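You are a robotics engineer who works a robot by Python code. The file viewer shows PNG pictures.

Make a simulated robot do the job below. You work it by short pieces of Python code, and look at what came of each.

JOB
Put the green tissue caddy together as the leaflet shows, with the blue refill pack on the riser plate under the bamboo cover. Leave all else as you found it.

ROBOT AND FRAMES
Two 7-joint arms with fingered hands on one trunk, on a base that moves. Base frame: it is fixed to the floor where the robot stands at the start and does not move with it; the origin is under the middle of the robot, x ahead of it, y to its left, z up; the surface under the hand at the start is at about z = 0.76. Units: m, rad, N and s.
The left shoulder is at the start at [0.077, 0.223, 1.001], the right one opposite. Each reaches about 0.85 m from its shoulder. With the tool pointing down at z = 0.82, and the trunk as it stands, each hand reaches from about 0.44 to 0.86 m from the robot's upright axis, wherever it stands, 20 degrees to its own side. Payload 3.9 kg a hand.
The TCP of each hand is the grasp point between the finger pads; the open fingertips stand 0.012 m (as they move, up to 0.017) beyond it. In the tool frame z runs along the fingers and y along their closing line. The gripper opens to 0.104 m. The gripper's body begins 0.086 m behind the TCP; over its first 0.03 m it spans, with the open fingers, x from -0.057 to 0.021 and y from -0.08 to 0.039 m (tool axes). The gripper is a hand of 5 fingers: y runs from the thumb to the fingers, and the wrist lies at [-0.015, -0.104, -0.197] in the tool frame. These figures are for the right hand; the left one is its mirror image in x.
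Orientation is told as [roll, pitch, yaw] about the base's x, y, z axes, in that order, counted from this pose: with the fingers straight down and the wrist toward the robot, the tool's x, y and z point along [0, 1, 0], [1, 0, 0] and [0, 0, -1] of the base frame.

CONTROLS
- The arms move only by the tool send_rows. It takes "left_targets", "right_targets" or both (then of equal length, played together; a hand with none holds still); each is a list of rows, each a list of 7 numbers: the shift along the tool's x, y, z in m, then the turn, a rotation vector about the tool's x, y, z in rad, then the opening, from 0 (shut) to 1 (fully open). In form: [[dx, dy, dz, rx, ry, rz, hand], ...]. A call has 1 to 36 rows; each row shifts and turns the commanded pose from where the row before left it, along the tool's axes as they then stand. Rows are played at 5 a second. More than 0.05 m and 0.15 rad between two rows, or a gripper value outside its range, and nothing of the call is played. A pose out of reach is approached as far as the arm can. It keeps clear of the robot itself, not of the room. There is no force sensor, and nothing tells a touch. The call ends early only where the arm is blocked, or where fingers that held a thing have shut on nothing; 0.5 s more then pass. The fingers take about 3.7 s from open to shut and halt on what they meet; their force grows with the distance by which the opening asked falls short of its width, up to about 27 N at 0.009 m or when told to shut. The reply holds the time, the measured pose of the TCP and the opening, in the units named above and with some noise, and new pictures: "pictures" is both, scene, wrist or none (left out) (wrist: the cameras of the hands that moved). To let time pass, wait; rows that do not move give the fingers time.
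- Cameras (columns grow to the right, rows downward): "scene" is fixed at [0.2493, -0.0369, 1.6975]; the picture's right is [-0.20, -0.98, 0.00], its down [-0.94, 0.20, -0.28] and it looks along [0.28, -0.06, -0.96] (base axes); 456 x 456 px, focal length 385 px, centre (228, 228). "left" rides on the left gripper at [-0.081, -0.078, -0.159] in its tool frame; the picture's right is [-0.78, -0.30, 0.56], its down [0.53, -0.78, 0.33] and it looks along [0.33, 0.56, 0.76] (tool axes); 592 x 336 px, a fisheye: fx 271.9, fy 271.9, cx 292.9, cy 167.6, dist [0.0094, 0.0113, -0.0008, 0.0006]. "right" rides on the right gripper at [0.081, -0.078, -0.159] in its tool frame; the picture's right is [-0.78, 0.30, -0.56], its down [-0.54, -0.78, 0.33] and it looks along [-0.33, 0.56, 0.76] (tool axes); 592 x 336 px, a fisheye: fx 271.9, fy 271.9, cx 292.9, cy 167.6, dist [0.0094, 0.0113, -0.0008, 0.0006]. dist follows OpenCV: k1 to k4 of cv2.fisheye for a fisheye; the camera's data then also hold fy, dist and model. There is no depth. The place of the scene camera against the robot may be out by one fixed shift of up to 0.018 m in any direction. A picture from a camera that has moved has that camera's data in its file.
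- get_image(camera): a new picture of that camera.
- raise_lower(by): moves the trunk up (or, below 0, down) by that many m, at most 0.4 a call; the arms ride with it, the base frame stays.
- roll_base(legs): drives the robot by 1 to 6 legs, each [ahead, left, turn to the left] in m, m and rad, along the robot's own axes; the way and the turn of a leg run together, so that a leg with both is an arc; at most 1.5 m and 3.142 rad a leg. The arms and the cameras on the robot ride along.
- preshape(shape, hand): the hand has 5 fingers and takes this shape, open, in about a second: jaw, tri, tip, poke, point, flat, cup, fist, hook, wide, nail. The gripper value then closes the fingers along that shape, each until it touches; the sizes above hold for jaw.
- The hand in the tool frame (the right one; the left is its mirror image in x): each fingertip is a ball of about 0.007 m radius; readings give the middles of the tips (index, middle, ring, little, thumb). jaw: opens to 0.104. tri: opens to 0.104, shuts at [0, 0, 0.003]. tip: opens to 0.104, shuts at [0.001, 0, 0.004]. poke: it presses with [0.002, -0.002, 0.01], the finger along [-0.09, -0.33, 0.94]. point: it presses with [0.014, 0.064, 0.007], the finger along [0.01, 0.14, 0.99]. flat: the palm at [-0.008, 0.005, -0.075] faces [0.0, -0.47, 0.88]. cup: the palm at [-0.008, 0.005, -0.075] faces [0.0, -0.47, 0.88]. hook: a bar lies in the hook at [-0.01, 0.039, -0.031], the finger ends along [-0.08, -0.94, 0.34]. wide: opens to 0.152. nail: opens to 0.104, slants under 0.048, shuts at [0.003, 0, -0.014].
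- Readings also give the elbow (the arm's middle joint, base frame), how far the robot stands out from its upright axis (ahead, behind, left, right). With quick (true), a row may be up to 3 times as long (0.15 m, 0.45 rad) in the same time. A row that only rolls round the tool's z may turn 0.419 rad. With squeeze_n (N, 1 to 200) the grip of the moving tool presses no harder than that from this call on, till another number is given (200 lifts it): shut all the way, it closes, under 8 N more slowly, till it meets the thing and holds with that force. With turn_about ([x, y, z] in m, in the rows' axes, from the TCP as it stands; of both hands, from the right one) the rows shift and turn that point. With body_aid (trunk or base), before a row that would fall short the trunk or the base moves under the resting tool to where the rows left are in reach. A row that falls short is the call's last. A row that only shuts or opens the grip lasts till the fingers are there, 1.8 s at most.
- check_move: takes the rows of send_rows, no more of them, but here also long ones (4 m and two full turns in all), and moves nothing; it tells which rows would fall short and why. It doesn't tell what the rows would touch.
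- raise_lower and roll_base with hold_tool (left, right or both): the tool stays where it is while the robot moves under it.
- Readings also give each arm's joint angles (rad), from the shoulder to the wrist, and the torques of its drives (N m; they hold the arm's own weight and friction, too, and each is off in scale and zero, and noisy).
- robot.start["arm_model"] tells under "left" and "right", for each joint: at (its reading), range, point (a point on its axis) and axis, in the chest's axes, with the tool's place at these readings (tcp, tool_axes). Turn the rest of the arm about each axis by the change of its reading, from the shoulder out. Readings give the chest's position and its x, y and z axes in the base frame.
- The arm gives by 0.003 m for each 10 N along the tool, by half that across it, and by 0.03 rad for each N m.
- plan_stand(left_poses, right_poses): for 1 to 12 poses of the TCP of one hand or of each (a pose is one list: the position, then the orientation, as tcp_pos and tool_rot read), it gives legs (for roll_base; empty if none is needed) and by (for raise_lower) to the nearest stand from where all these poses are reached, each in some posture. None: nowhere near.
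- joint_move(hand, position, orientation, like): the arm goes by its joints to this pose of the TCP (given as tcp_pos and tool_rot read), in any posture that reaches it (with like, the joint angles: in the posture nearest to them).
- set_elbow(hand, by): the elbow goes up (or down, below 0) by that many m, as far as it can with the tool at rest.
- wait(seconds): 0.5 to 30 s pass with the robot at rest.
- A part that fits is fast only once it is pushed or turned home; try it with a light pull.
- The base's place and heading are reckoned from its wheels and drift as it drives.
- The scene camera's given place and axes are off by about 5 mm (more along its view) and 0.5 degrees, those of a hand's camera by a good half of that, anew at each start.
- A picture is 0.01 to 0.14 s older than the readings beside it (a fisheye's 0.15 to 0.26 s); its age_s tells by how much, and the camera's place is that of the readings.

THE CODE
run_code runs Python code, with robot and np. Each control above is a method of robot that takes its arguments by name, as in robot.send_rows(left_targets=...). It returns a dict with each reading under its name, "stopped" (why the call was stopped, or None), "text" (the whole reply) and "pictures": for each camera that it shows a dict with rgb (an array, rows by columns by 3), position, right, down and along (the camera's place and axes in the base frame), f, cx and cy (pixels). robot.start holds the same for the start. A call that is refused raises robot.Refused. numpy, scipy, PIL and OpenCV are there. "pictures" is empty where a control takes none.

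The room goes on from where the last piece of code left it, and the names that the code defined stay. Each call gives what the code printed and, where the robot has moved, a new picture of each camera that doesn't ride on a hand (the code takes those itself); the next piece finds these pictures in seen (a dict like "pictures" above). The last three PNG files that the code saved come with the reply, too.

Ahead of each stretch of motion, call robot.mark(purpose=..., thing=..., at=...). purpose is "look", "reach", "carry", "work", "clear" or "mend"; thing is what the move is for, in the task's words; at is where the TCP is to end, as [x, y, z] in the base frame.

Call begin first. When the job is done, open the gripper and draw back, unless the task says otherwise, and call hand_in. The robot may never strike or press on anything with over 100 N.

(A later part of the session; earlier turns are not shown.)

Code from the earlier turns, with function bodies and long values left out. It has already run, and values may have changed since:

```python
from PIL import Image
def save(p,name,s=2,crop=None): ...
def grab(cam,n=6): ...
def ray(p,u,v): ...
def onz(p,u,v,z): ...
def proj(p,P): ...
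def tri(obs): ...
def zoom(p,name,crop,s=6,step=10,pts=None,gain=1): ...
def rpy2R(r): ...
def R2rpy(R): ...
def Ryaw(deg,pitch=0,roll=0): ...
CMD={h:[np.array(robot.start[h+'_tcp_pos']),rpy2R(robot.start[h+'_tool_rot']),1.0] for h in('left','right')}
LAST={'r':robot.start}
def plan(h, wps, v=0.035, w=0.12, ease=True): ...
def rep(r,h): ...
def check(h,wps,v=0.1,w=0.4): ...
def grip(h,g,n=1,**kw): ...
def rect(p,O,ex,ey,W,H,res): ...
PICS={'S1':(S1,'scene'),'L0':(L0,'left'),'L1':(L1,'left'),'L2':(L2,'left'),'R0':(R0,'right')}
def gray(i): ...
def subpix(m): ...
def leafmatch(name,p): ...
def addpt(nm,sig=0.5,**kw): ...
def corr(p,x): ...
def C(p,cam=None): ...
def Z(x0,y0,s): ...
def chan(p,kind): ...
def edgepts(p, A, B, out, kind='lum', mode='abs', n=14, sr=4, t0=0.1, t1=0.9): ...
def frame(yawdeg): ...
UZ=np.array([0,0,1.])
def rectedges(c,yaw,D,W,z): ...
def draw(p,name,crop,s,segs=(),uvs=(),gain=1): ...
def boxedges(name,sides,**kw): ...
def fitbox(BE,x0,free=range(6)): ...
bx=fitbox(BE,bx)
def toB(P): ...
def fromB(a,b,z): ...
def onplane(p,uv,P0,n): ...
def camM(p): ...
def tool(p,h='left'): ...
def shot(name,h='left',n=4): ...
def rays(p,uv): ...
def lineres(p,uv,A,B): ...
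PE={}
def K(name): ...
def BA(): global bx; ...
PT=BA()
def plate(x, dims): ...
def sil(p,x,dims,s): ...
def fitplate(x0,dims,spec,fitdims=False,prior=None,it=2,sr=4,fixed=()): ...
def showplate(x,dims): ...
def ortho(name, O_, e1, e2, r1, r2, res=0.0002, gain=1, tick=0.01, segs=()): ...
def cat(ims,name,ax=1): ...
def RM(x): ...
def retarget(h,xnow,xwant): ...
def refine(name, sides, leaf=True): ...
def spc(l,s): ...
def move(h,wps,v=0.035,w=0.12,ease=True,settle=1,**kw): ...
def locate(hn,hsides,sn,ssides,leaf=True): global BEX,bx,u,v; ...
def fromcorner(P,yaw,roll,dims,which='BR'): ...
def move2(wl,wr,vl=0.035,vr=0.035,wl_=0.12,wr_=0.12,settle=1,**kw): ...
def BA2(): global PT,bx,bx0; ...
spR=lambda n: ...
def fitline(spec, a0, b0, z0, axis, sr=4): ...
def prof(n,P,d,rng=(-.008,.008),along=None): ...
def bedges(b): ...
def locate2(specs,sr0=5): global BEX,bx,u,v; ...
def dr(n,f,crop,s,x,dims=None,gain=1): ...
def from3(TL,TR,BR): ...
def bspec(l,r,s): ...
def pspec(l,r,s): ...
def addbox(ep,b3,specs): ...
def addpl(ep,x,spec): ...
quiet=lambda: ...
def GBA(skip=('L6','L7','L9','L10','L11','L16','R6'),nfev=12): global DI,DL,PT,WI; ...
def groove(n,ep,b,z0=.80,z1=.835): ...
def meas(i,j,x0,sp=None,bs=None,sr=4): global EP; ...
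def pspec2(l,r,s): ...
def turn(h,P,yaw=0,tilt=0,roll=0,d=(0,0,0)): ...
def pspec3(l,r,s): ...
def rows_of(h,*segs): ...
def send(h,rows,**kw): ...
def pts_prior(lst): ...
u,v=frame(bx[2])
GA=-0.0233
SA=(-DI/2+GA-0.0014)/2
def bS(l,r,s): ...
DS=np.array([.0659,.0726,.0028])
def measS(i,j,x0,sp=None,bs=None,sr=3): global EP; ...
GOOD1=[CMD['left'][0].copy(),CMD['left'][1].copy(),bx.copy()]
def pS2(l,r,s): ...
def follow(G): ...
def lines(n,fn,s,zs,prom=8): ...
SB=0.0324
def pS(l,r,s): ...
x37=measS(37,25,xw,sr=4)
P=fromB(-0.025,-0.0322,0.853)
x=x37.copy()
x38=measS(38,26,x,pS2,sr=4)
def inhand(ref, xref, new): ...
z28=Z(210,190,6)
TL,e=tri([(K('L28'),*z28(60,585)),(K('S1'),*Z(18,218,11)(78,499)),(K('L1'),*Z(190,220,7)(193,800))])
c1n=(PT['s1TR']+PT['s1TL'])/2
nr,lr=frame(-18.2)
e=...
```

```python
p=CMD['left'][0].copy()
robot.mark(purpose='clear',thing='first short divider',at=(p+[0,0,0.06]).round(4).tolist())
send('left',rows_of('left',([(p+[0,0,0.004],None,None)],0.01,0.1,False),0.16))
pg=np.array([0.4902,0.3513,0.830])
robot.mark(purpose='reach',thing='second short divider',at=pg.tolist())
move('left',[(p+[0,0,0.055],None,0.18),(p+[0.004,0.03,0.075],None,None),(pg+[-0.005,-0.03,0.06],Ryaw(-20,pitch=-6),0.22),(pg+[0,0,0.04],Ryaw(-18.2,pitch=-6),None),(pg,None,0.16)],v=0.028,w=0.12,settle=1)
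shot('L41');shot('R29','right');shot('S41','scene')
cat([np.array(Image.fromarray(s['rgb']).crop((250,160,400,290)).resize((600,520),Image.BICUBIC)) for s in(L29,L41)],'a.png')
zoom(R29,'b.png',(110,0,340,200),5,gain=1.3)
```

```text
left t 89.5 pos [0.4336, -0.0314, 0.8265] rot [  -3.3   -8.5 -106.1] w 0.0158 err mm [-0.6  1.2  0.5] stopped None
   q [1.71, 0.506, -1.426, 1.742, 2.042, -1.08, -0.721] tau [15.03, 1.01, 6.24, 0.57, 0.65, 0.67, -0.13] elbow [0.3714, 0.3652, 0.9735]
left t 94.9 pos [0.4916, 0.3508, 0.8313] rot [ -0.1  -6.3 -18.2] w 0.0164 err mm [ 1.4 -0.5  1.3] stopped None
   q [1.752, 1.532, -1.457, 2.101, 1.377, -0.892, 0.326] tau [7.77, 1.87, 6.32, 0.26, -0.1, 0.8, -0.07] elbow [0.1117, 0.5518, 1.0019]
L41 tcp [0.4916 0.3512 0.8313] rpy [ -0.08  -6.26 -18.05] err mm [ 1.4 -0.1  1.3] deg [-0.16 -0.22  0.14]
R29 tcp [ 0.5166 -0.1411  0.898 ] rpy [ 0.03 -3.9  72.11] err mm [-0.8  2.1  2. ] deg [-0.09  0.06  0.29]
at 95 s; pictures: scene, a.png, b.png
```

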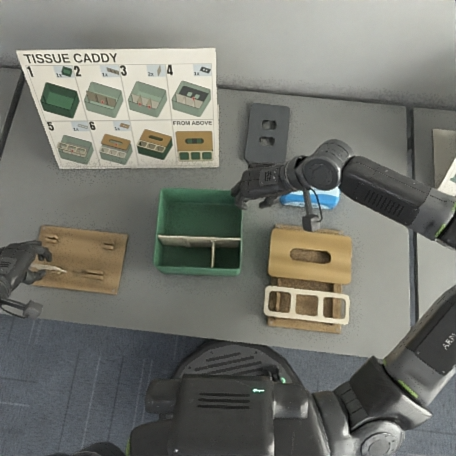

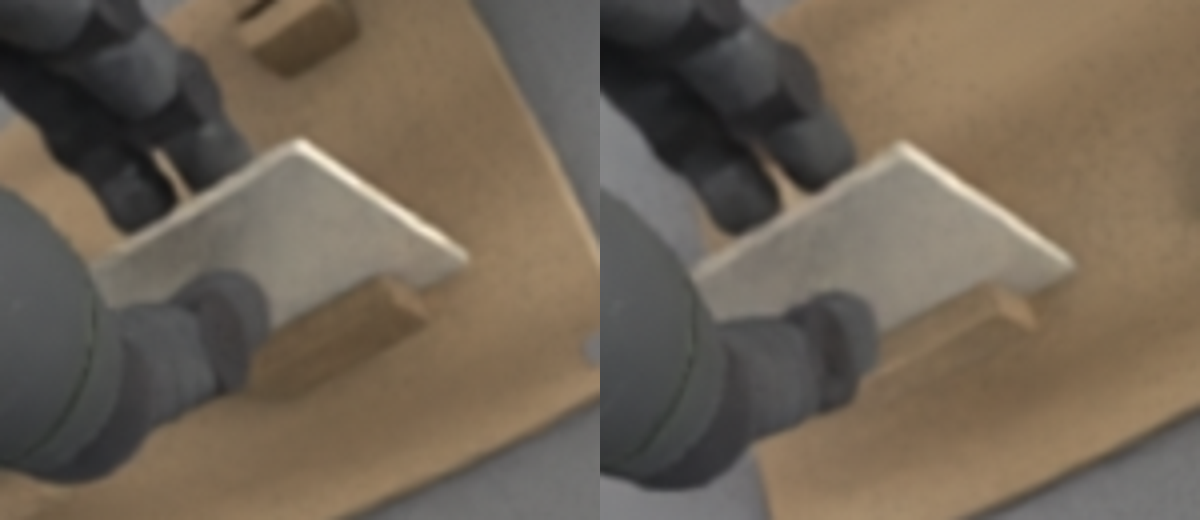

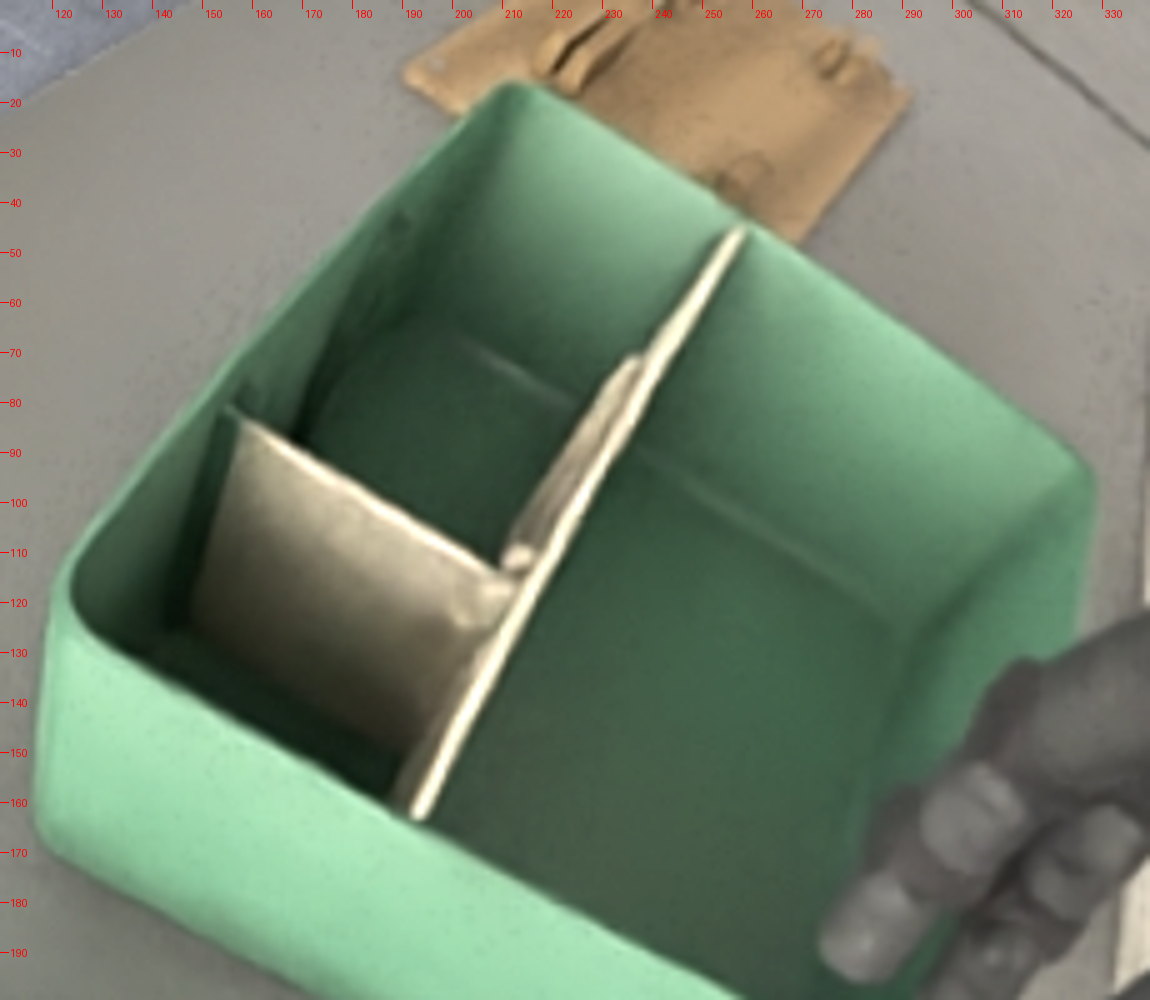

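```python
locate2({'R29':[('iright',.12,.55),('iright',.68,.9),('inear',.1,.85),('left',.1,.3),('left',.5,.92)],'S41':[('far',.1,.8),('left',.1,.9),('right',.35,.9),('inear',.1,.9)]})
grip('left',0.0,1,squeeze_n=20)
tg,Rg=follow(GOOD1);tg=tg+0.0628*v+0.007*UZ
robot.mark(purpose='carry',thing='second short divider',at=[*tg[:2].round(4),0.828])
move('left',[(pg+[0,0,0.03],None,None),(pg+[0,-0.01,0.07],Ryaw(-22,pitch=-6),None),(pg+[-0.008,-0.06,0.1],Ryaw(-38,pitch=-6),None),(tg+[0,0,0.012],Rg,None),(tg,None,None)],v=0.028,w=0.11,settle=2)
def bT(l,r,s): return {l:[('inear',.1,.5),('inear',.75,.9),('iright',.72,.92),('far',.15,.4)],r:[('iright',.12,.55),('iright',.68,.9),('inear',.08,.5),('left',.6,.92)],s:[('far',.1,.8),('right',.35,.9),('inear',.4,.9)]}
def pT(l,r,s): return [(l,'top',.05,.25,'red','fall'),(l,'R',.1,.85,'red','fall'),(l,'bot',.08,.45,'red','fall'),(l,'L',.7,.85,'red','fall'),(r,'R',.5,.85,'red','fall'),(r,'bot',.1,.8,'red','fall'),(s,'Rm',.2,.8,'red','ridge')]
SB2=0.0316
xw=np.array([*fromB(SA,SB2,0.860+DS[1]),bx[2]-90,0,0])
x42=measS(42,30,xw,pT,bT,sr=5)
lines('L42',lambda b,z:fromB(GA-0.0065,b,z),np.arange(.02,.044,.0001),np.linspace(.80,.825,12),4)
lines('S41',lambda b,z:fromB(GA-0.0065,b,z),np.arange(.02,.044,.0001),np.linspace(.80,.835,12),2)
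```

```text
R29 45
box [  0.5015  -0.0147 -13.7069] [('R29', [0.0, 0.6, -0.1, -2.0, 1.0, 0.5])] [('R29', 'iright', 10, -0.12), ('R29', 'iright', 10, 0.07), ('R29', 'inear', 10, 0.02), ('R29', 'left', 10, 0.15), ('R29', 'left', 10, -0.1), ('S41', 'far', 10, -0.05), ('S41', 'left', 10, -0.38), ('S41', 'right', 10, -0.75), ('S41', 'inear', 10, -0.04)]
left t 96.5 pos [0.4913, 0.3507, 0.8316] rot [ -0.2  -6.3 -18.2] w 0.0 err mm [ 1.1 -0.6  1.6] stopped None
   q [1.752, 1.534, -1.456, 2.101, 1.377, -0.892, 0.326] tau [7.39, 1.18, 5.98, -0.19, -0.16, 0.86, -0.17] elbow [0.1117, 0.5518, 1.0019]
   tips [[-0.0037, 0.0028, 0.0042], [0.0063, 0.004, 0.0022], [0.0252, -0.0069, -0.0606], [0.0358, -0.0076, -0.0674], [0.0005, -0.0079, 0.003]]
left t 101.6 pos [0.4502, 0.0297, 0.9195] rot [   0.1   -6.5 -105.9] w 0.0 err mm [-0.3 -0.6  1.4] stopped None
   q [1.885, 0.635, -1.344, 1.737, 2.178, -1.25, -0.745] tau [14.95, 0.19, 5.75, -0.53, 0.64, 0.73, -0.11] elbow [0.3528, 0.4052, 1.0265]
L42 tcp [0.4489 0.0292 0.9193] rpy [   0.09   -6.49 -105.83] err mm [-1.6 -1.   1.2] deg [-0.01 -0.12 -0.12]
R30 tcp [ 0.5169 -0.1426  0.8975] rpy [ 0.01 -3.97 71.98] err mm [-0.5  0.5  1.5] deg [-0.02  0.02  0.16]
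R30 46
box [  0.5013  -0.0156 -13.5114] [('L42', [-0.1, 1.3, -0.1, -8.7, 1.5, 3.8]), ('R30', [-0.4, 1.0, -0.5, 0.0, 0.6, -1.7])] [('L42', 'inear', 10, 0.12), ('L42', 'inear', 10, -0.11), ('L42', 'iright', 10, -0.17), ('L42', 'far', 10, 0.04), ('R30', 'iright', 10, -0.2), ('R30', 'iright', 10, 0.14), ('R30', 'inear', 10, -0.04), ('R30', 'left', 10, 0.01), ('S42', 'far', 10, 0.01), ('S42', 'right', 10, -0.27), ('S42', 'inear', 10, -0.11)]
pose [   0.4536    0.0284    0.9292 -108.3376    2.2073   -0.2212] dims [0.0659 0.0726 0.0028] sd [0.0003 0.0003 0.0002 0.2561 0.2161 0.362  0.     0.     0.    ]
[('L42', 'top', 8, -0.45), ('L42', 'R', 10, 0.28), ('L42', 'bot', 10, -0.09), ('L42', 'L', 10, -0.16), ('R30', 'R', 10, 0.36), ('R30', 'bot', 10, -0.18), ('S42', 'Rm', 10, -0.89)]
TR [-0.0895  0.0344  0.9293] TL [-0.0239  0.0289  0.9291] BR [-0.0896  0.0372  0.8568] BL [-0.0239  0.0317  0.8565]
L42 dark [35.6] light [39.2]
S41 dark [32.9] light [28.5 36.8]
at 102 s; pictures: scene, a.png, b.png
```

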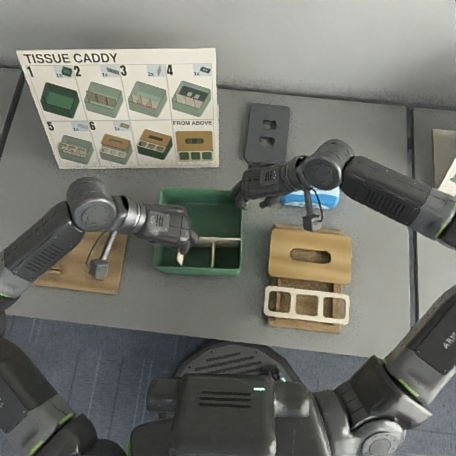

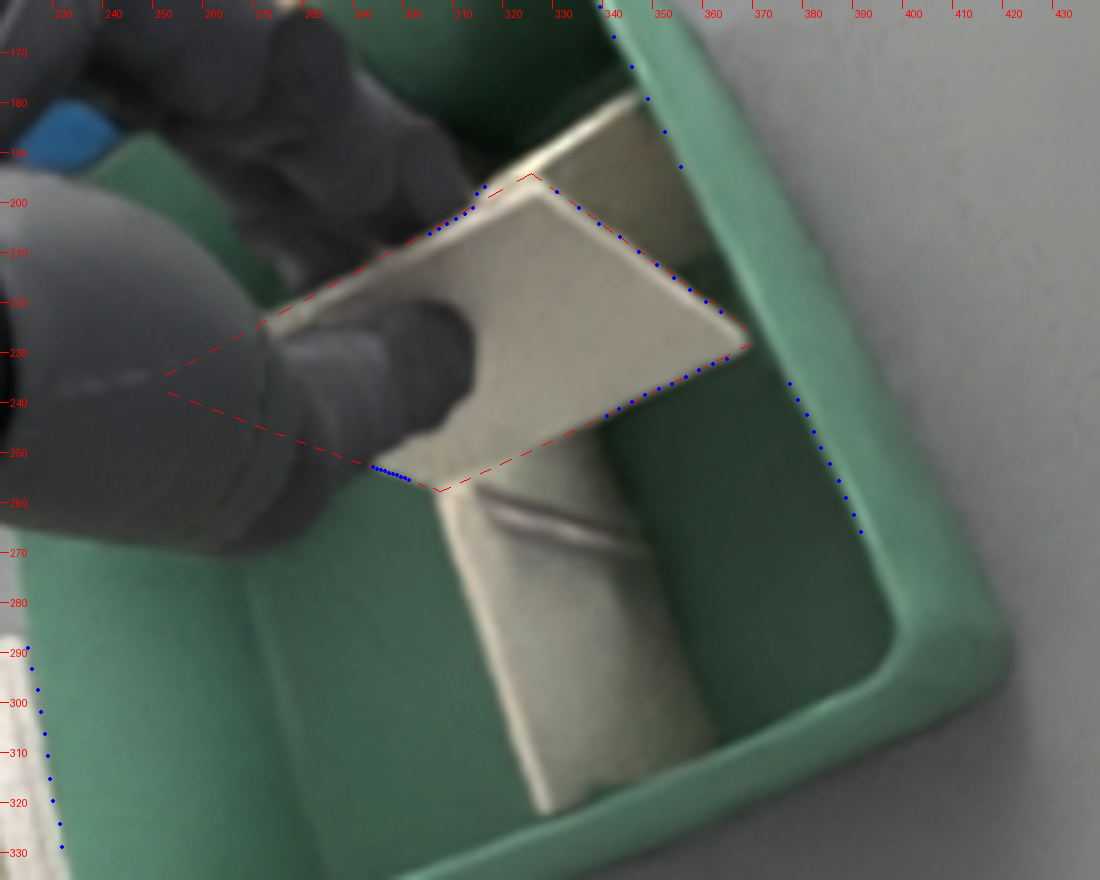

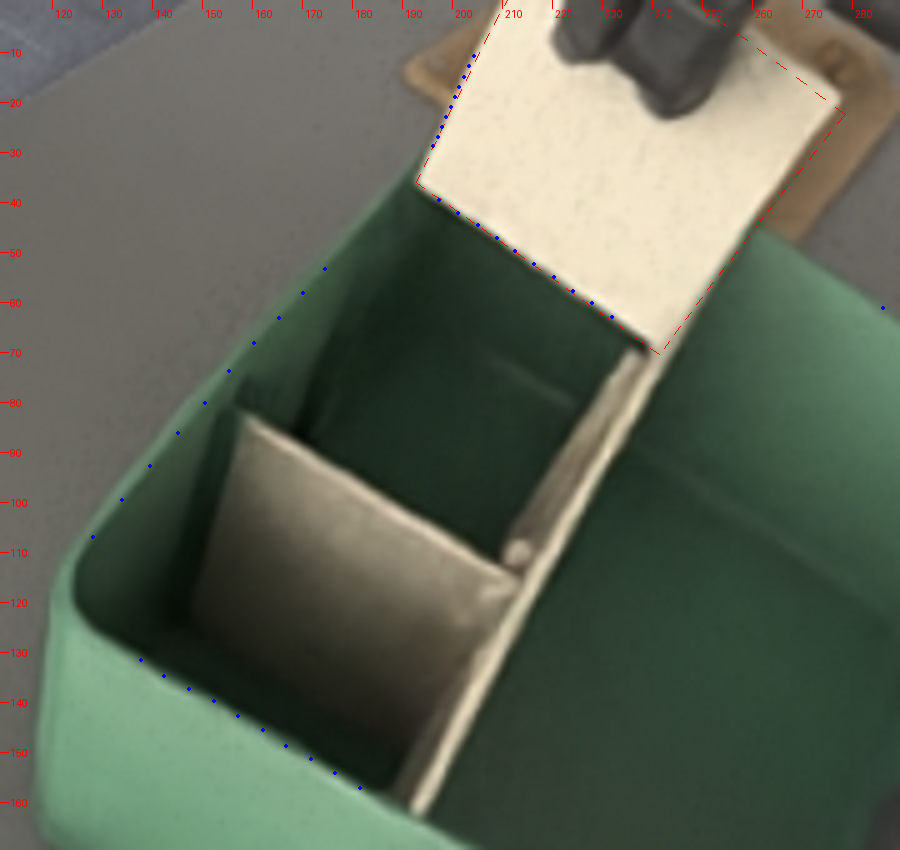

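```python
def bT(l,r,s): return {l:[('inear',.1,.5),('inear',.75,.9),('ileft',.08,.22),('far',.15,.4)],r:[('iright',.12,.55),('iright',.68,.9),('inear',.08,.5),('left',.6,.92)],s:[('far',.1,.8),('right',.35,.9),('inear',.4,.9),('left',.8,.93),('left',.08,.25)]}
def pT(l,r,s): return [(l,'top',.15,.28,'red','fall'),(l,'top',.5,.6,'red','fall'),(l,'R',.1,.85,'red','fall'),(l,'bot',.08,.45,'red','fall'),(l,'L',.7,.85,'red','fall'),(r,'R',.5,.85,'red','fall'),(r,'bot',.1,.8,'red','fall'),(r,'top',.8,.93,'blue','fall'),(s,'Rm',.2,.8,'red','ridge')]
PE['L42']=np.zeros(6);locate2(bT('L42','R30','S42'),sr0=4)
x42,_,EP=fitplate(x42,DS,pT('L42','R30','S42')+[('R30','L',.08,.35,'blue','fall')],it=3,sr=4);showplate(x42,DS)
lines('L42',lambda b,z:fromB(GA-0.0065,b,z),np.arange(.02,.044,.0001),np.linspace(.80,.825,12),4)
lines('S41',lambda b,z:fromB(GA-0.0065,b,z),np.arange(.02,.044,.0001),np.linspace(.80,.835,12),2)
for n in('L42','R30'): lines(n,lambda a,b:fromB(a,b*(1 if n[0]=='L' else -1),0.8555),np.arange(-.03,-.016,.0001),np.linspace(.05,.085,12),4)
for n in('L42','R30','S42'): lines(n,lambda b,a:fromB(a,b,0.8405),np.arange(-.042,-.022,.0001),np.linspace(-.08,-.068,12),4)
dr('L42','a.png',(220,160,440,336),5,x42,DS,1.4);dr('R30','b.png',(110,0,290,170),5,x42,DS)
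```

```text
box [  0.5014  -0.0146 -13.5728] [('L42', [-0.6, 1.0, 0.2, -1.2, -0.3, 2.4]), ('R30', [-0.1, 0.2, -0.3, -0.6, 0.2, -0.3])] [('L42', 'inear', 10, 0.07), ('L42', 'inear', 10, -0.14), ('L42', 'ileft', 10, 0.01), ('L42', 'far', 10, -0.11), ('R30', 'iright', 10, -0.2), ('R30', 'iright', 10, 0.11), ('R30', 'inear', 10, -0.03), ('R30', 'left', 10, -0.04), ('S42', 'far', 10, -0.1), ('S42', 'right', 10, -0.69), ('S42', 'inear', 10, -0.05), ('S42', 'left', 10, -0.24), ('S42', 'left', 10, -0.4)]
pose [   0.4515    0.0285    0.9322 -109.4639    1.0992    1.7606] dims [0.0659 0.0726 0.0028] sd [0.0002 0.0001 0.0001 0.2191 0.1364 0.2697 0.     0.     0.    ]
[('L42', 'top', 10, 0.13), ('L42', 'top', 10, -0.19), ('L42', 'R', 10, 0.13), ('L42', 'bot', 10, -0.16), ('L42', 'L', 10, -0.18), ('R30', 'R', 10, -0.32), ('R30', 'bot', 10, 0.01), ('R30', 'top', 10, -0.06), ('S42', 'Rm', 10, -0.69), ('R30', 'L', 10, 0.48)]
TR [-0.0914  0.0335  0.9312] TL [-0.0259  0.0267  0.9332] BR [-0.089   0.0347  0.8586] BL [-0.0235  0.0279  0.8607]
L42 dark [31.6 39.7] light [35.3]
S41 dark [31.8] light [27.4 35.7]
L42 dark [] light [-23.3]
R30 dark [-20.2] light [-23.2]
L42 dark [] light [-33.2]
R30 dark [-27.1] light [-31.1]
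S42 dark [-39.7 -27.2] light [-32.7]
at 102 s; pictures: a.png, b.png
```

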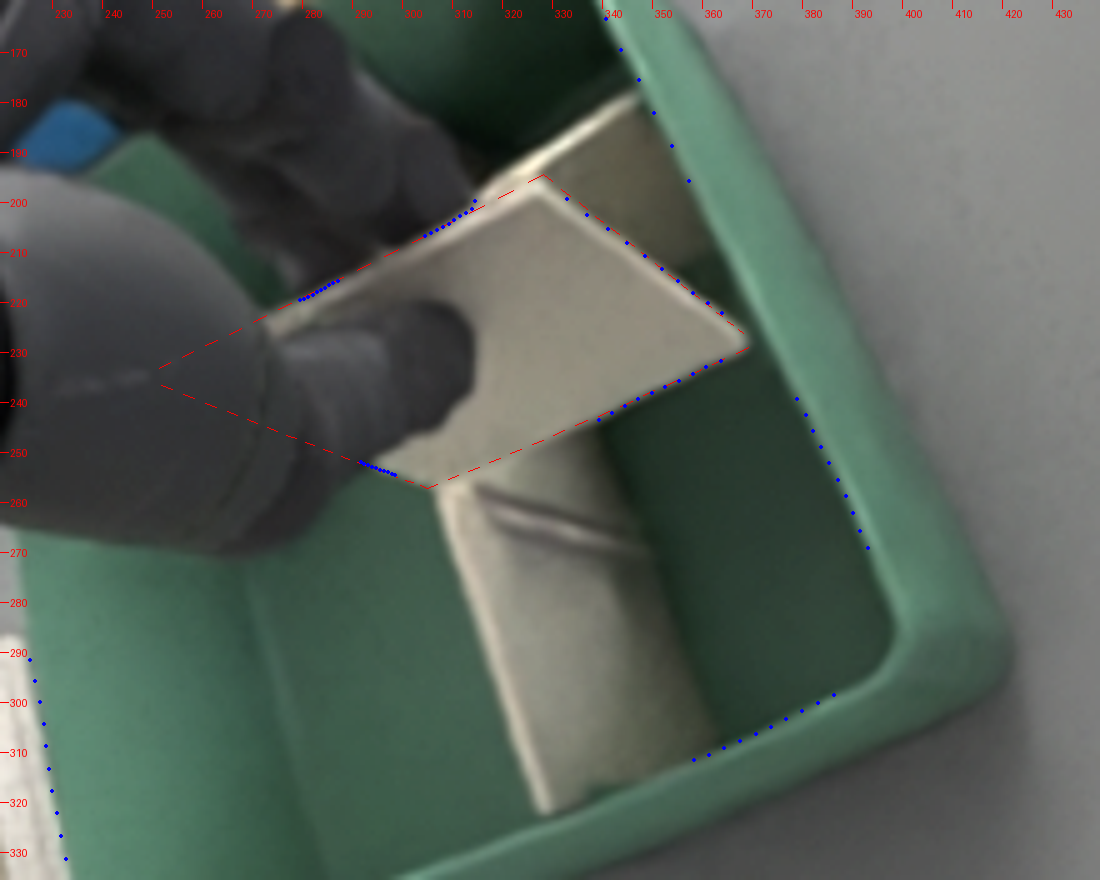

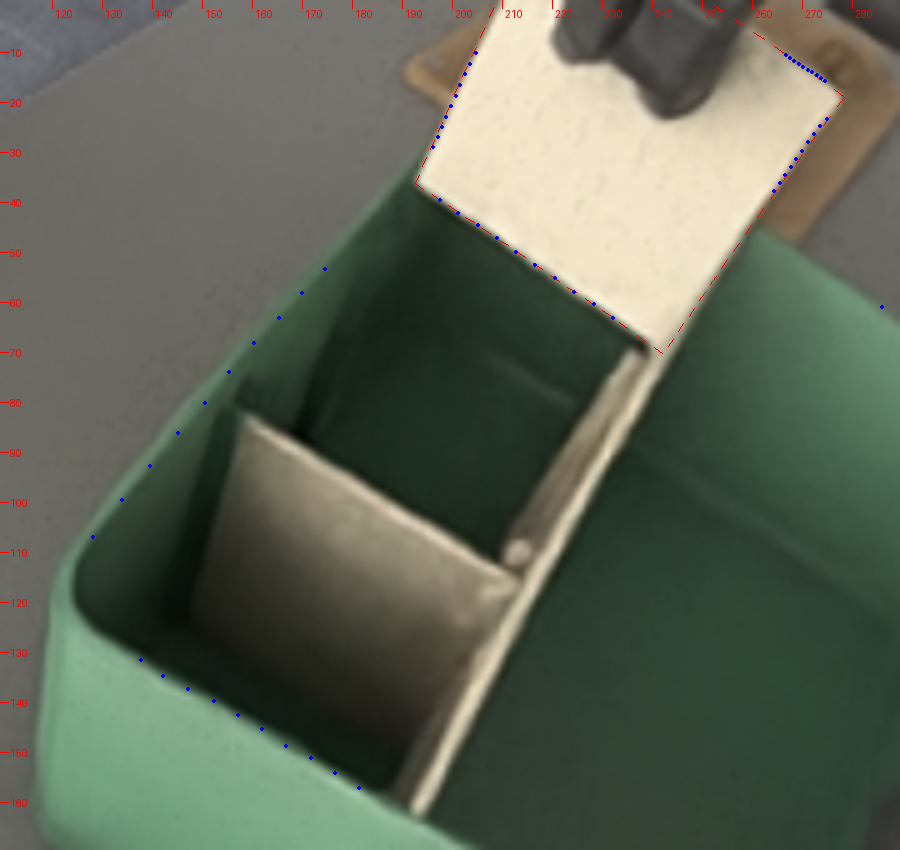

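```python
import inspect
xw=np.array([*fromB(SA,SB2,0.858+DS[1]),bx[2]-90,0,0])
p,R_=retarget('left',x42,xw)
print(p,np.degrees(R2rpy(R_)))
robot.mark(purpose='carry',thing='second short divider',at=[float(p[0]),float(p[1]),0.828])
move('left',[(p,R_,None)],v=0.004,w=0.04,settle=2)
x43=measS(43,31,xw,pT,bT)
```

```text
[0.45048957 0.03133244 0.91654516] [ -1.86695443  -7.49848278 -99.56171181]
left t 102.9 pos [0.4498, 0.0318, 0.9168] rot [ -1.8  -7.5 -99.7] w 0.0 err mm [-0.7  0.5  0.3] stopped None
   q [1.88, 0.672, -1.353, 1.777, 2.154, -1.192, -0.642] tau [14.79, 0.03, 5.9, -0.84, 0.6, 0.72, -0.1] elbow [0.3457, 0.4097, 1.0234]
L43 tcp [0.4501 0.0318 0.9176] rpy [ -1.63  -7.5  -99.7 ] err mm [-0.4  0.5  1.1] deg [-0.04 -0.23 -0.11]
R31 tcp [ 0.5169 -0.1426  0.8975] rpy [ 0.01 -3.97 71.98] err mm [-0.5  0.5  1.5] deg [-0.02  0.02  0.16]
R31 47
box [  0.5017  -0.0147 -13.634 ] [('L43', [-0.1, -0.2, -0.1, 1.3, 0.1, 2.0]), ('R31', [-0.1, 0.1, -0.2, -0.4, 0.2, -0.3])] [('L43', 'inear', 10, 0.11), ('L43', 'inear', 10, -0.04), ('L43', 'ileft', 10, -0.01), ('L43', 'far', 10, 0.03), ('R31', 'iright', 10, -0.23), ('R31', 'iright', 10, 0.1), ('R31', 'inear', 10, -0.04), ('R31', 'left', 10, -0.01), ('S43', 'far', 10, 0.0), ('S43', 'right', 10, -0.75), ('S43', 'inear', 10, -0.1), ('S43', 'left', 10, -0.15), ('S43', 'left', 9, -0.29)]
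pose [   0.4528    0.0302    0.9306 -101.6138   -0.018    -0.9489] dims [0.0659 0.0726 0.0028] sd [0.0002 0.0001 0.0001 0.2245 0.1439 0.2657 0.     0.     0.    ]
[('L43', 'top', 10, 0.1), ('L43', 'top', 10, -0.1), ('L43', 'R', 10, -0.15), ('L43', 'bot', 10, -0.39), ('L43', 'L', 10, -0.35), ('R31', 'R', 10, -0.19), ('R31', 'bot', 10, 0.05), ('R31', 'top', 10, -0.19), ('S43', 'Rm', 10, -0.39)]
TR [-0.091   0.0309  0.9312] TL [-0.0251  0.0332  0.9301] BR [-0.0922  0.0308  0.8586] BL [-0.0263  0.0331  0.8575]
at 103 s; pictures: scene, a.png, b.png
```

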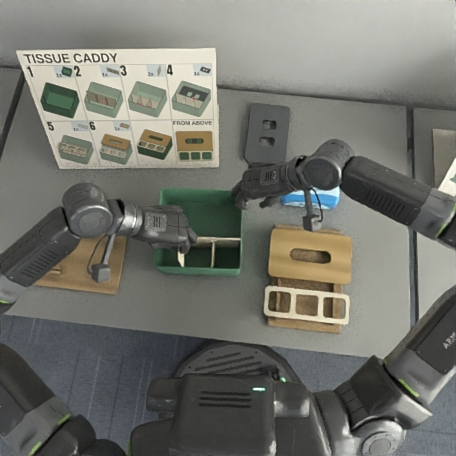

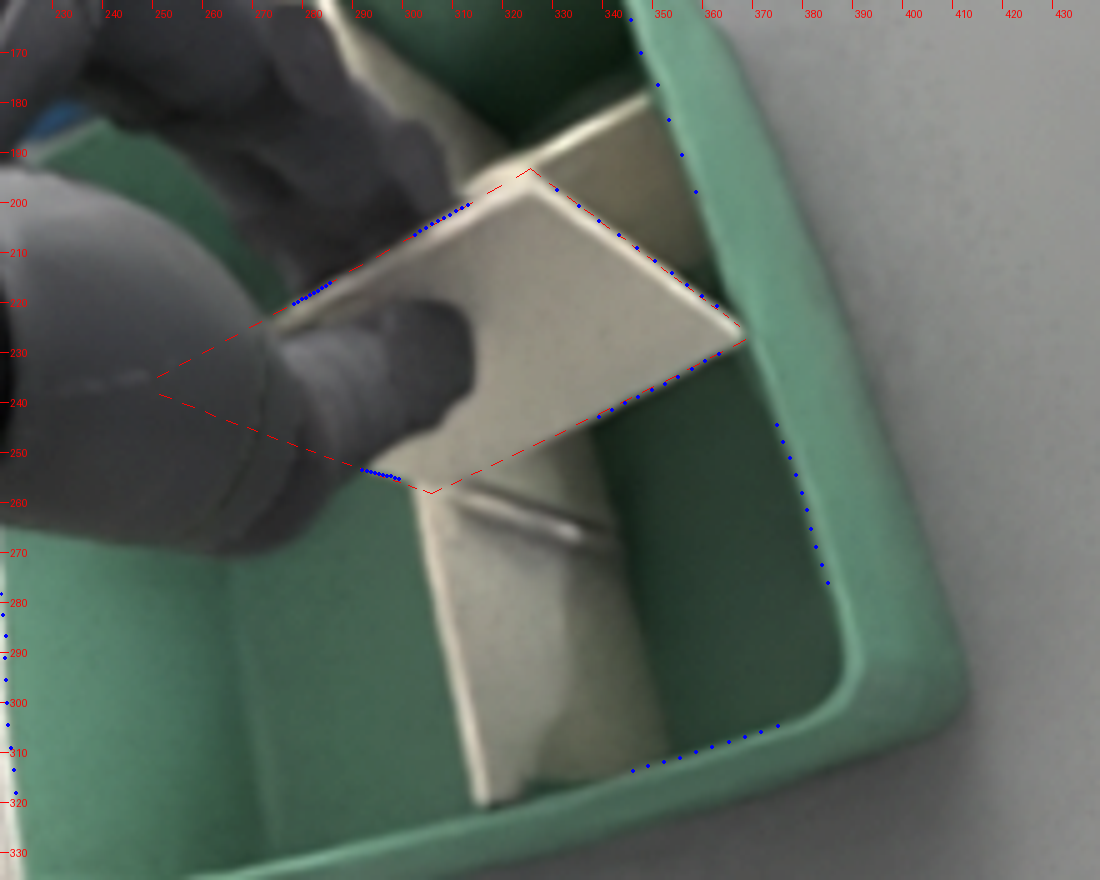

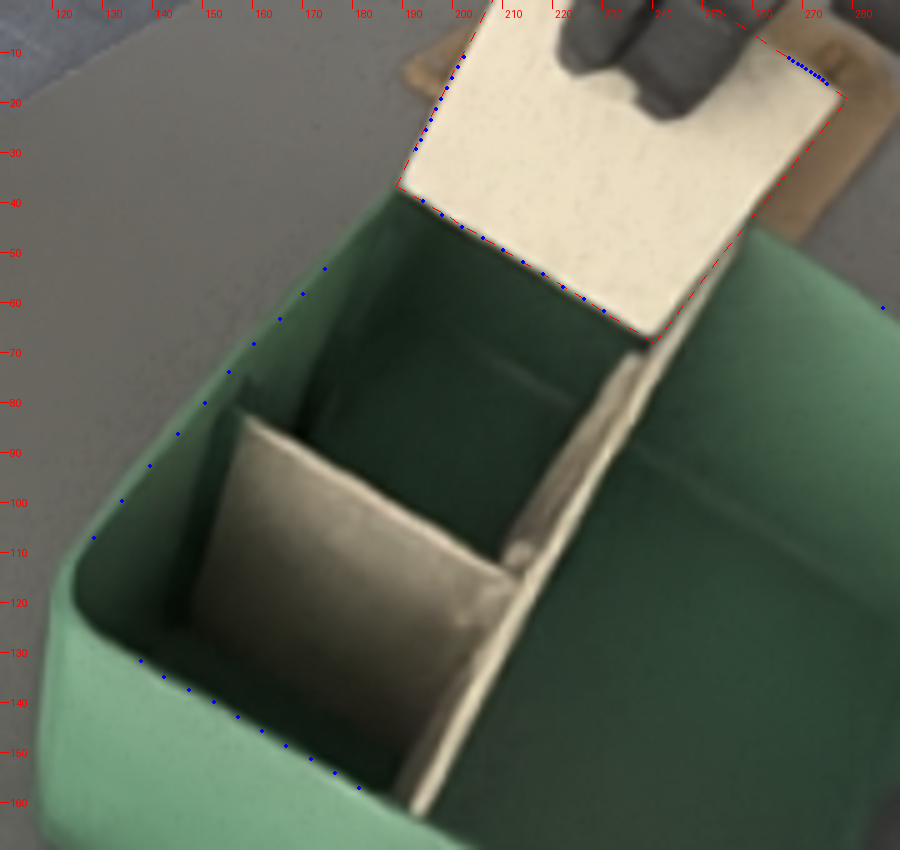

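```python
xw=np.array([*fromB(SA,SB2-0.0002,0.858+DS[1]),bx[2]-90,0,0])
xe=x43.copy(); xe[3]=xw[3]+0.85*(x43[3]-xw[3]); xe[5]=0.8*x43[5]
p,R_=retarget('left',xe,xw)
move('left',[(p,R_,None),(p-0.005*UZ,None,None)],v=0.003,w=0.02,settle=2)
xw2=xw.copy();xw2[2]-=0.005
x44=measS(44,32,xw2,pT,bT); inhand('L43',x43,'L44')
```

```text
left t 104.6 pos [0.4495, 0.0315, 0.9133] rot [  -1.1   -7.4 -101.4] w 0.0 err mm [-0.8  0.7  1.8] stopped None
   q [1.868, 0.667, -1.347, 1.773, 2.154, -1.201, -0.674] tau [14.27, 0.39, 6.02, -0.36, 0.67, 0.71, -0.08] elbow [0.3438, 0.4109, 1.0213]
L44 tcp [0.4485 0.0317 0.9138] rpy [  -1.12   -7.41 -101.39] err mm [-1.8  0.9  2.3] deg [ 0.11  0.   -0.02]
R32 tcp [ 0.517  -0.1426  0.8975] rpy [ 0.01 -3.97 71.98] err mm [-0.5  0.5  1.5] deg [-0.03  0.01  0.16]
R32 46
box [  0.5014  -0.0144 -13.6293] [('L44', [-0.7, 0.3, 0.7, 0.6, 0.0, 1.9]), ('R32', [-0.1, -0.1, -0.3, -0.7, -0.1, -0.0])] [('L44', 'inear', 10, 0.11), ('L44', 'inear', 10, -0.18), ('L44', 'ileft', 10, 0.01), ('L44', 'far', 10, -0.1), ('R32', 'iright', 10, -0.29), ('R32', 'iright', 10, 0.06), ('R32', 'inear', 10, -0.07), ('R32', 'left', 10, -0.06), ('S44', 'far', 10, -0.05), ('S44', 'right', 10, -0.9), ('S44', 'inear', 10, 0.0), ('S44', 'left', 10, -0.2), ('S44', 'left', 9, -0.48)]
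pose [   0.452     0.0297    0.9265 -103.2181    0.1624    0.0445] dims [0.0659 0.0726 0.0028] sd [0.0002 0.0001 0.0001 0.2266 0.1382 0.264  0.     0.     0.    ]
[('L44', 'top', 10, -0.03), ('L44', 'top', 10, -0.08), ('L44', 'R', 10, -0.29), ('L44', 'bot', 10, -0.31), ('L44', 'L', 10, -0.34), ('R32', 'R', 10, -0.34), ('R32', 'bot', 10, -0.18), ('R32', 'top', 10, -0.04), ('S44', 'Rm', 10, -0.69)]
TR [-0.0914  0.031   0.9265] TL [-0.0255  0.0314  0.9265] BR [-0.0913  0.0312  0.8539] BL [-0.0254  0.0316  0.8539]
inhand [-0.2, 0.1, -0.4]
at 105 s; pictures: scene, a.png, b.png
```

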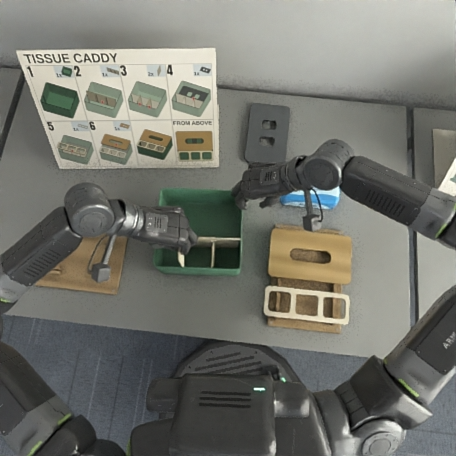

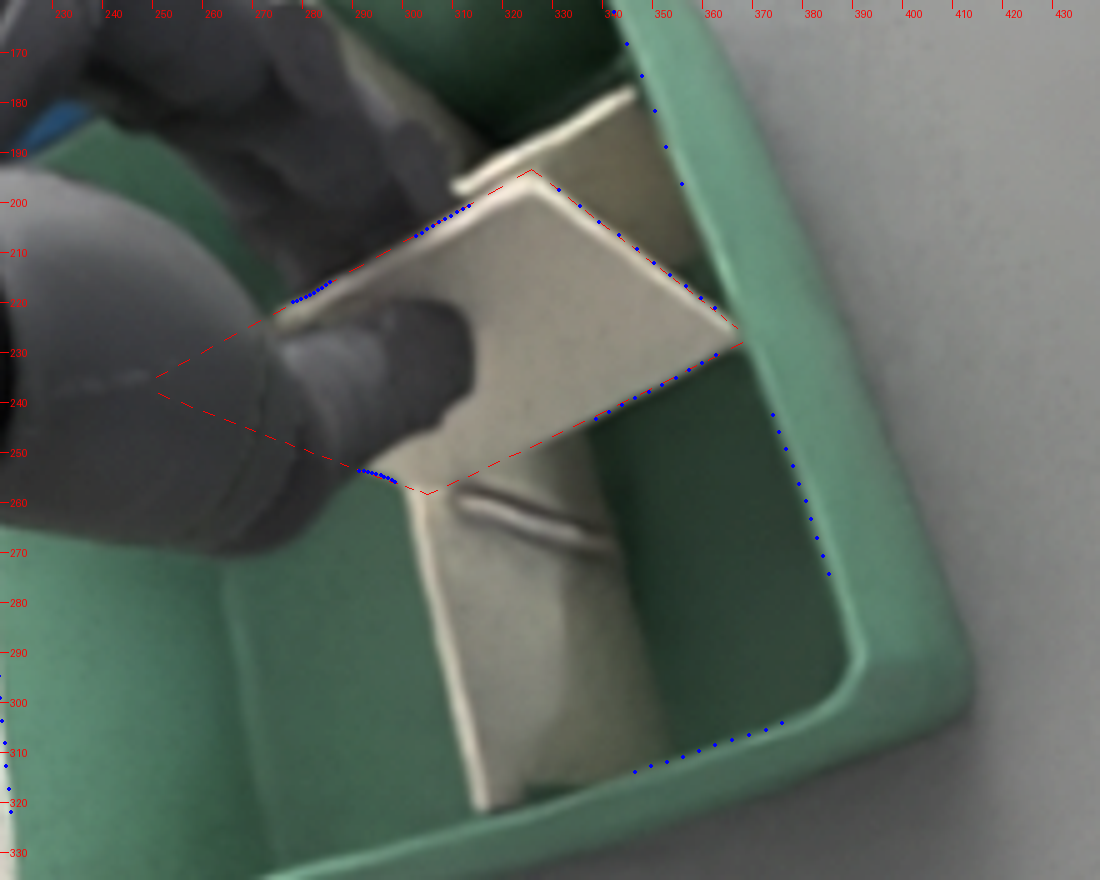

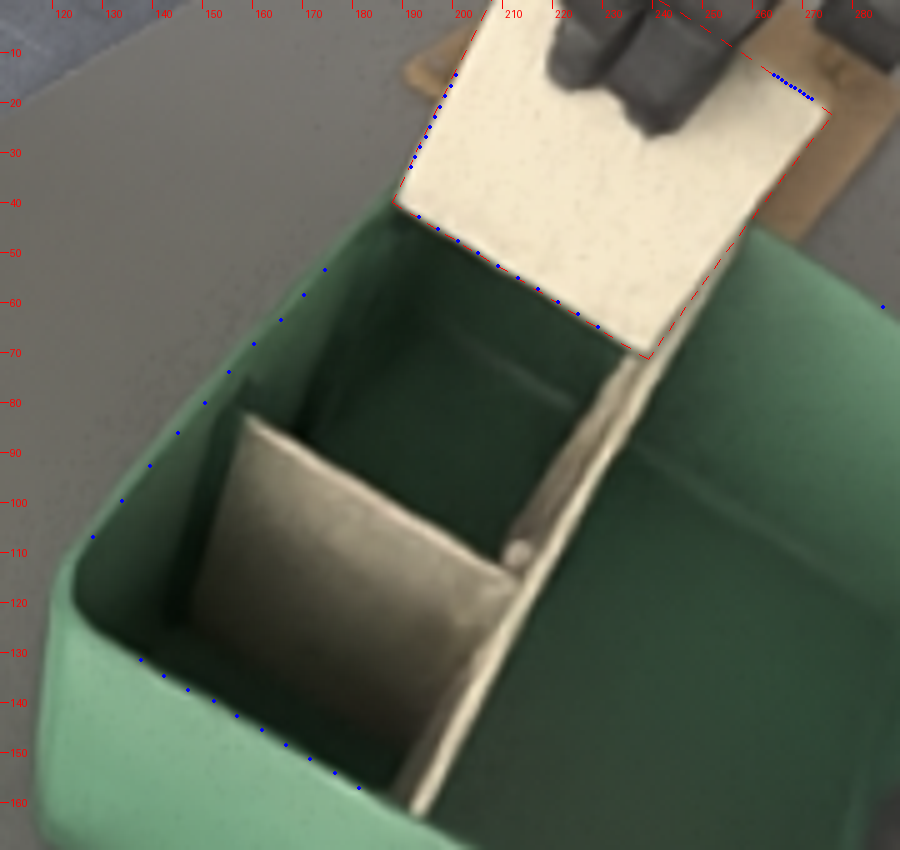

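```python
move('left',[(CMD['left'][0]-0.009*UZ,None,None)],v=0.004,settle=1)
shot('L45'); e=inhand('L44',x44,'L45')
if e<0.8:
    move('left',[(CMD['left'][0]-0.016*UZ,None,None)],v=0.006,settle=1)
    shot('L46'); e=inhand('L44',x44,'L46')
shot('R33','right')
zoom(K('L46' if 'L46' in PICS else 'L45'),'a.png',(220,160,440,336),5,gain=1.4);zoom(K('R33'),'b.png',(110,0,290,170),5)
```

```text
left t 105.7 pos [0.4484, 0.0315, 0.9038] rot [  -1.1   -7.4 -101.4] w 0.0 err mm [-1.9  0.7  1.3] stopped None
   q [1.85, 0.67, -1.353, 1.78, 2.14, -1.189, -0.681] tau [14.33, 1.11, 5.92, -0.39, 0.67, 0.67, -0.13] elbow [0.3487, 0.4113, 1.0148]
L45 tcp [0.4485 0.0309 0.9045] rpy [  -1.08   -7.42 -101.38] err mm [-1.8  0.1  2. ] deg [ 0.09 -0.04  0.  ]
inhand [0.2, 0.1, -0.3]
left t 106.9 pos [0.4502, 0.0308, 0.8876] rot [  -1.1   -7.4 -101.4] w 0.0 err mm [-0.1 -0.   1.1] stopped None
   q [1.834, 0.675, -1.384, 1.792, 2.129, -1.157, -0.7] tau [13.92, 1.04, 5.79, -0.1, 0.59, 0.79, -0.16] elbow [0.3432, 0.4134, 1.0107]
L46 tcp [0.4497 0.0303 0.8862] rpy [  -1.18   -7.51 -101.4 ] err mm [-0.5 -0.5 -0.3] deg [ 0.02  0.08 -0.03]
inhand [0.1, 0.3, -0.1]
R33 tcp [ 0.5169 -0.1425  0.8975] rpy [ 0.01 -3.97 71.99] err mm [-0.5  0.6  1.5] deg [-0.03  0.02  0.17]
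at 107 s; pictures: scene, a.png, b.png
```

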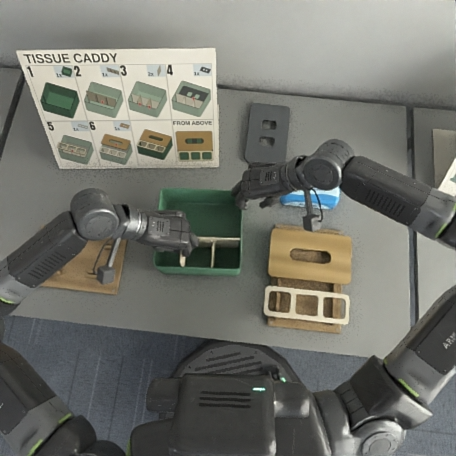

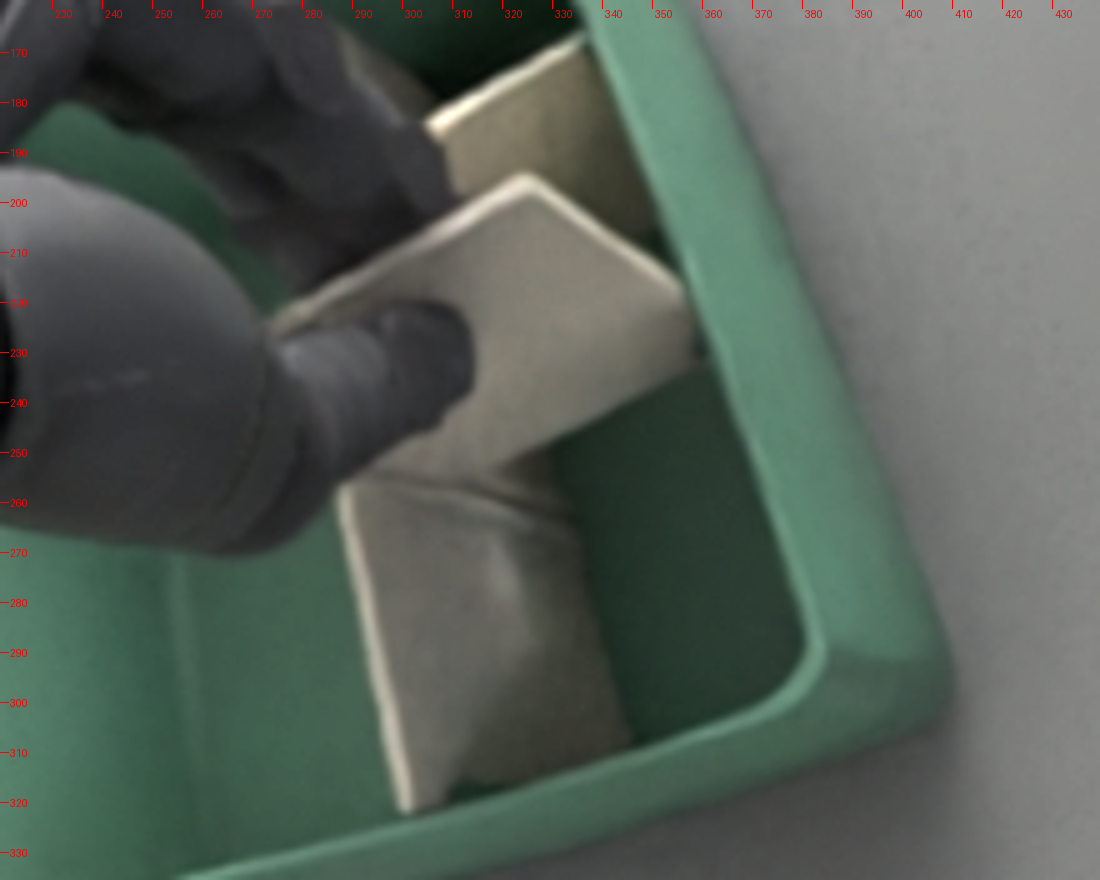

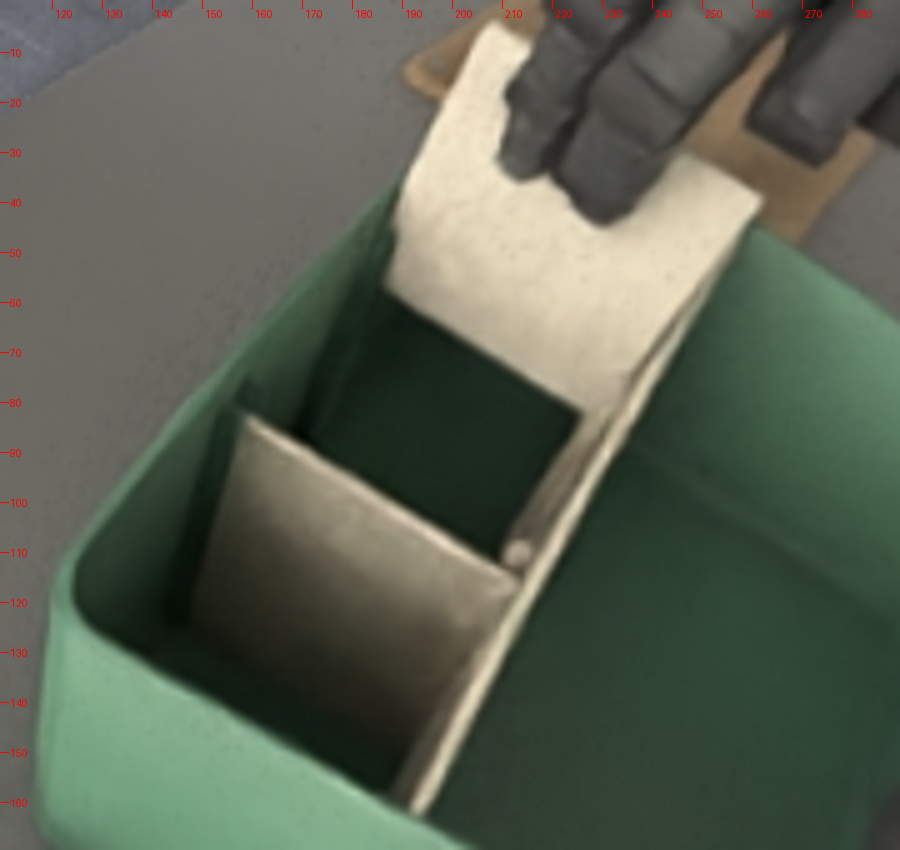

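```python
p=CMD['left'][0].copy();p[2]=0.831
move('left',[(p,None,None)],v=0.012,settle=1)
shot('L47'); e=inhand('L44',x44,'L47')
if e<1.5:
    p[2]=0.822
    robot.mark(purpose='work',thing='second short divider',at=[float(x) for x in p])
    move('left',[(p,None,None)],v=0.004,settle=1)
    shot('L48'); e=inhand('L44',x44,'L48')
shot('R34','right');shot('S48','scene')
zoom(K('L48' if 'L48' in PICS else 'L47'),'a.png',(220,140,440,336),5,gain=1.4);zoom(K('R34'),'b.png',(110,0,290,170),5)
```

```text
left t 108.7 pos [0.4503, 0.0324, 0.8321] rot [  -1.1   -7.4 -101.5] w 0.0 err mm [0.  1.6 1.1] stopped None
   q [1.742, 0.693, -1.438, 1.815, 2.061, -1.077, -0.756] tau [13.97, 1.33, 6.02, 0.24, 0.52, 0.72, -0.08] elbow [0.343, 0.4162, 0.9871]
L47 tcp [0.4478 0.032  0.8325] rpy [  -1.17   -7.38 -101.5 ] err mm [-2.4  1.2  1.5] deg [ 0.14  0.04 -0.13]
inhand [0.0, 2.0, 9.0]
R34 tcp [ 0.5169 -0.1426  0.8975] rpy [ 0.   -3.98 71.98] err mm [-0.5  0.5  1.5] deg [-0.02  0.01  0.16]
at 109 s; pictures: scene, a.png, b.png
```

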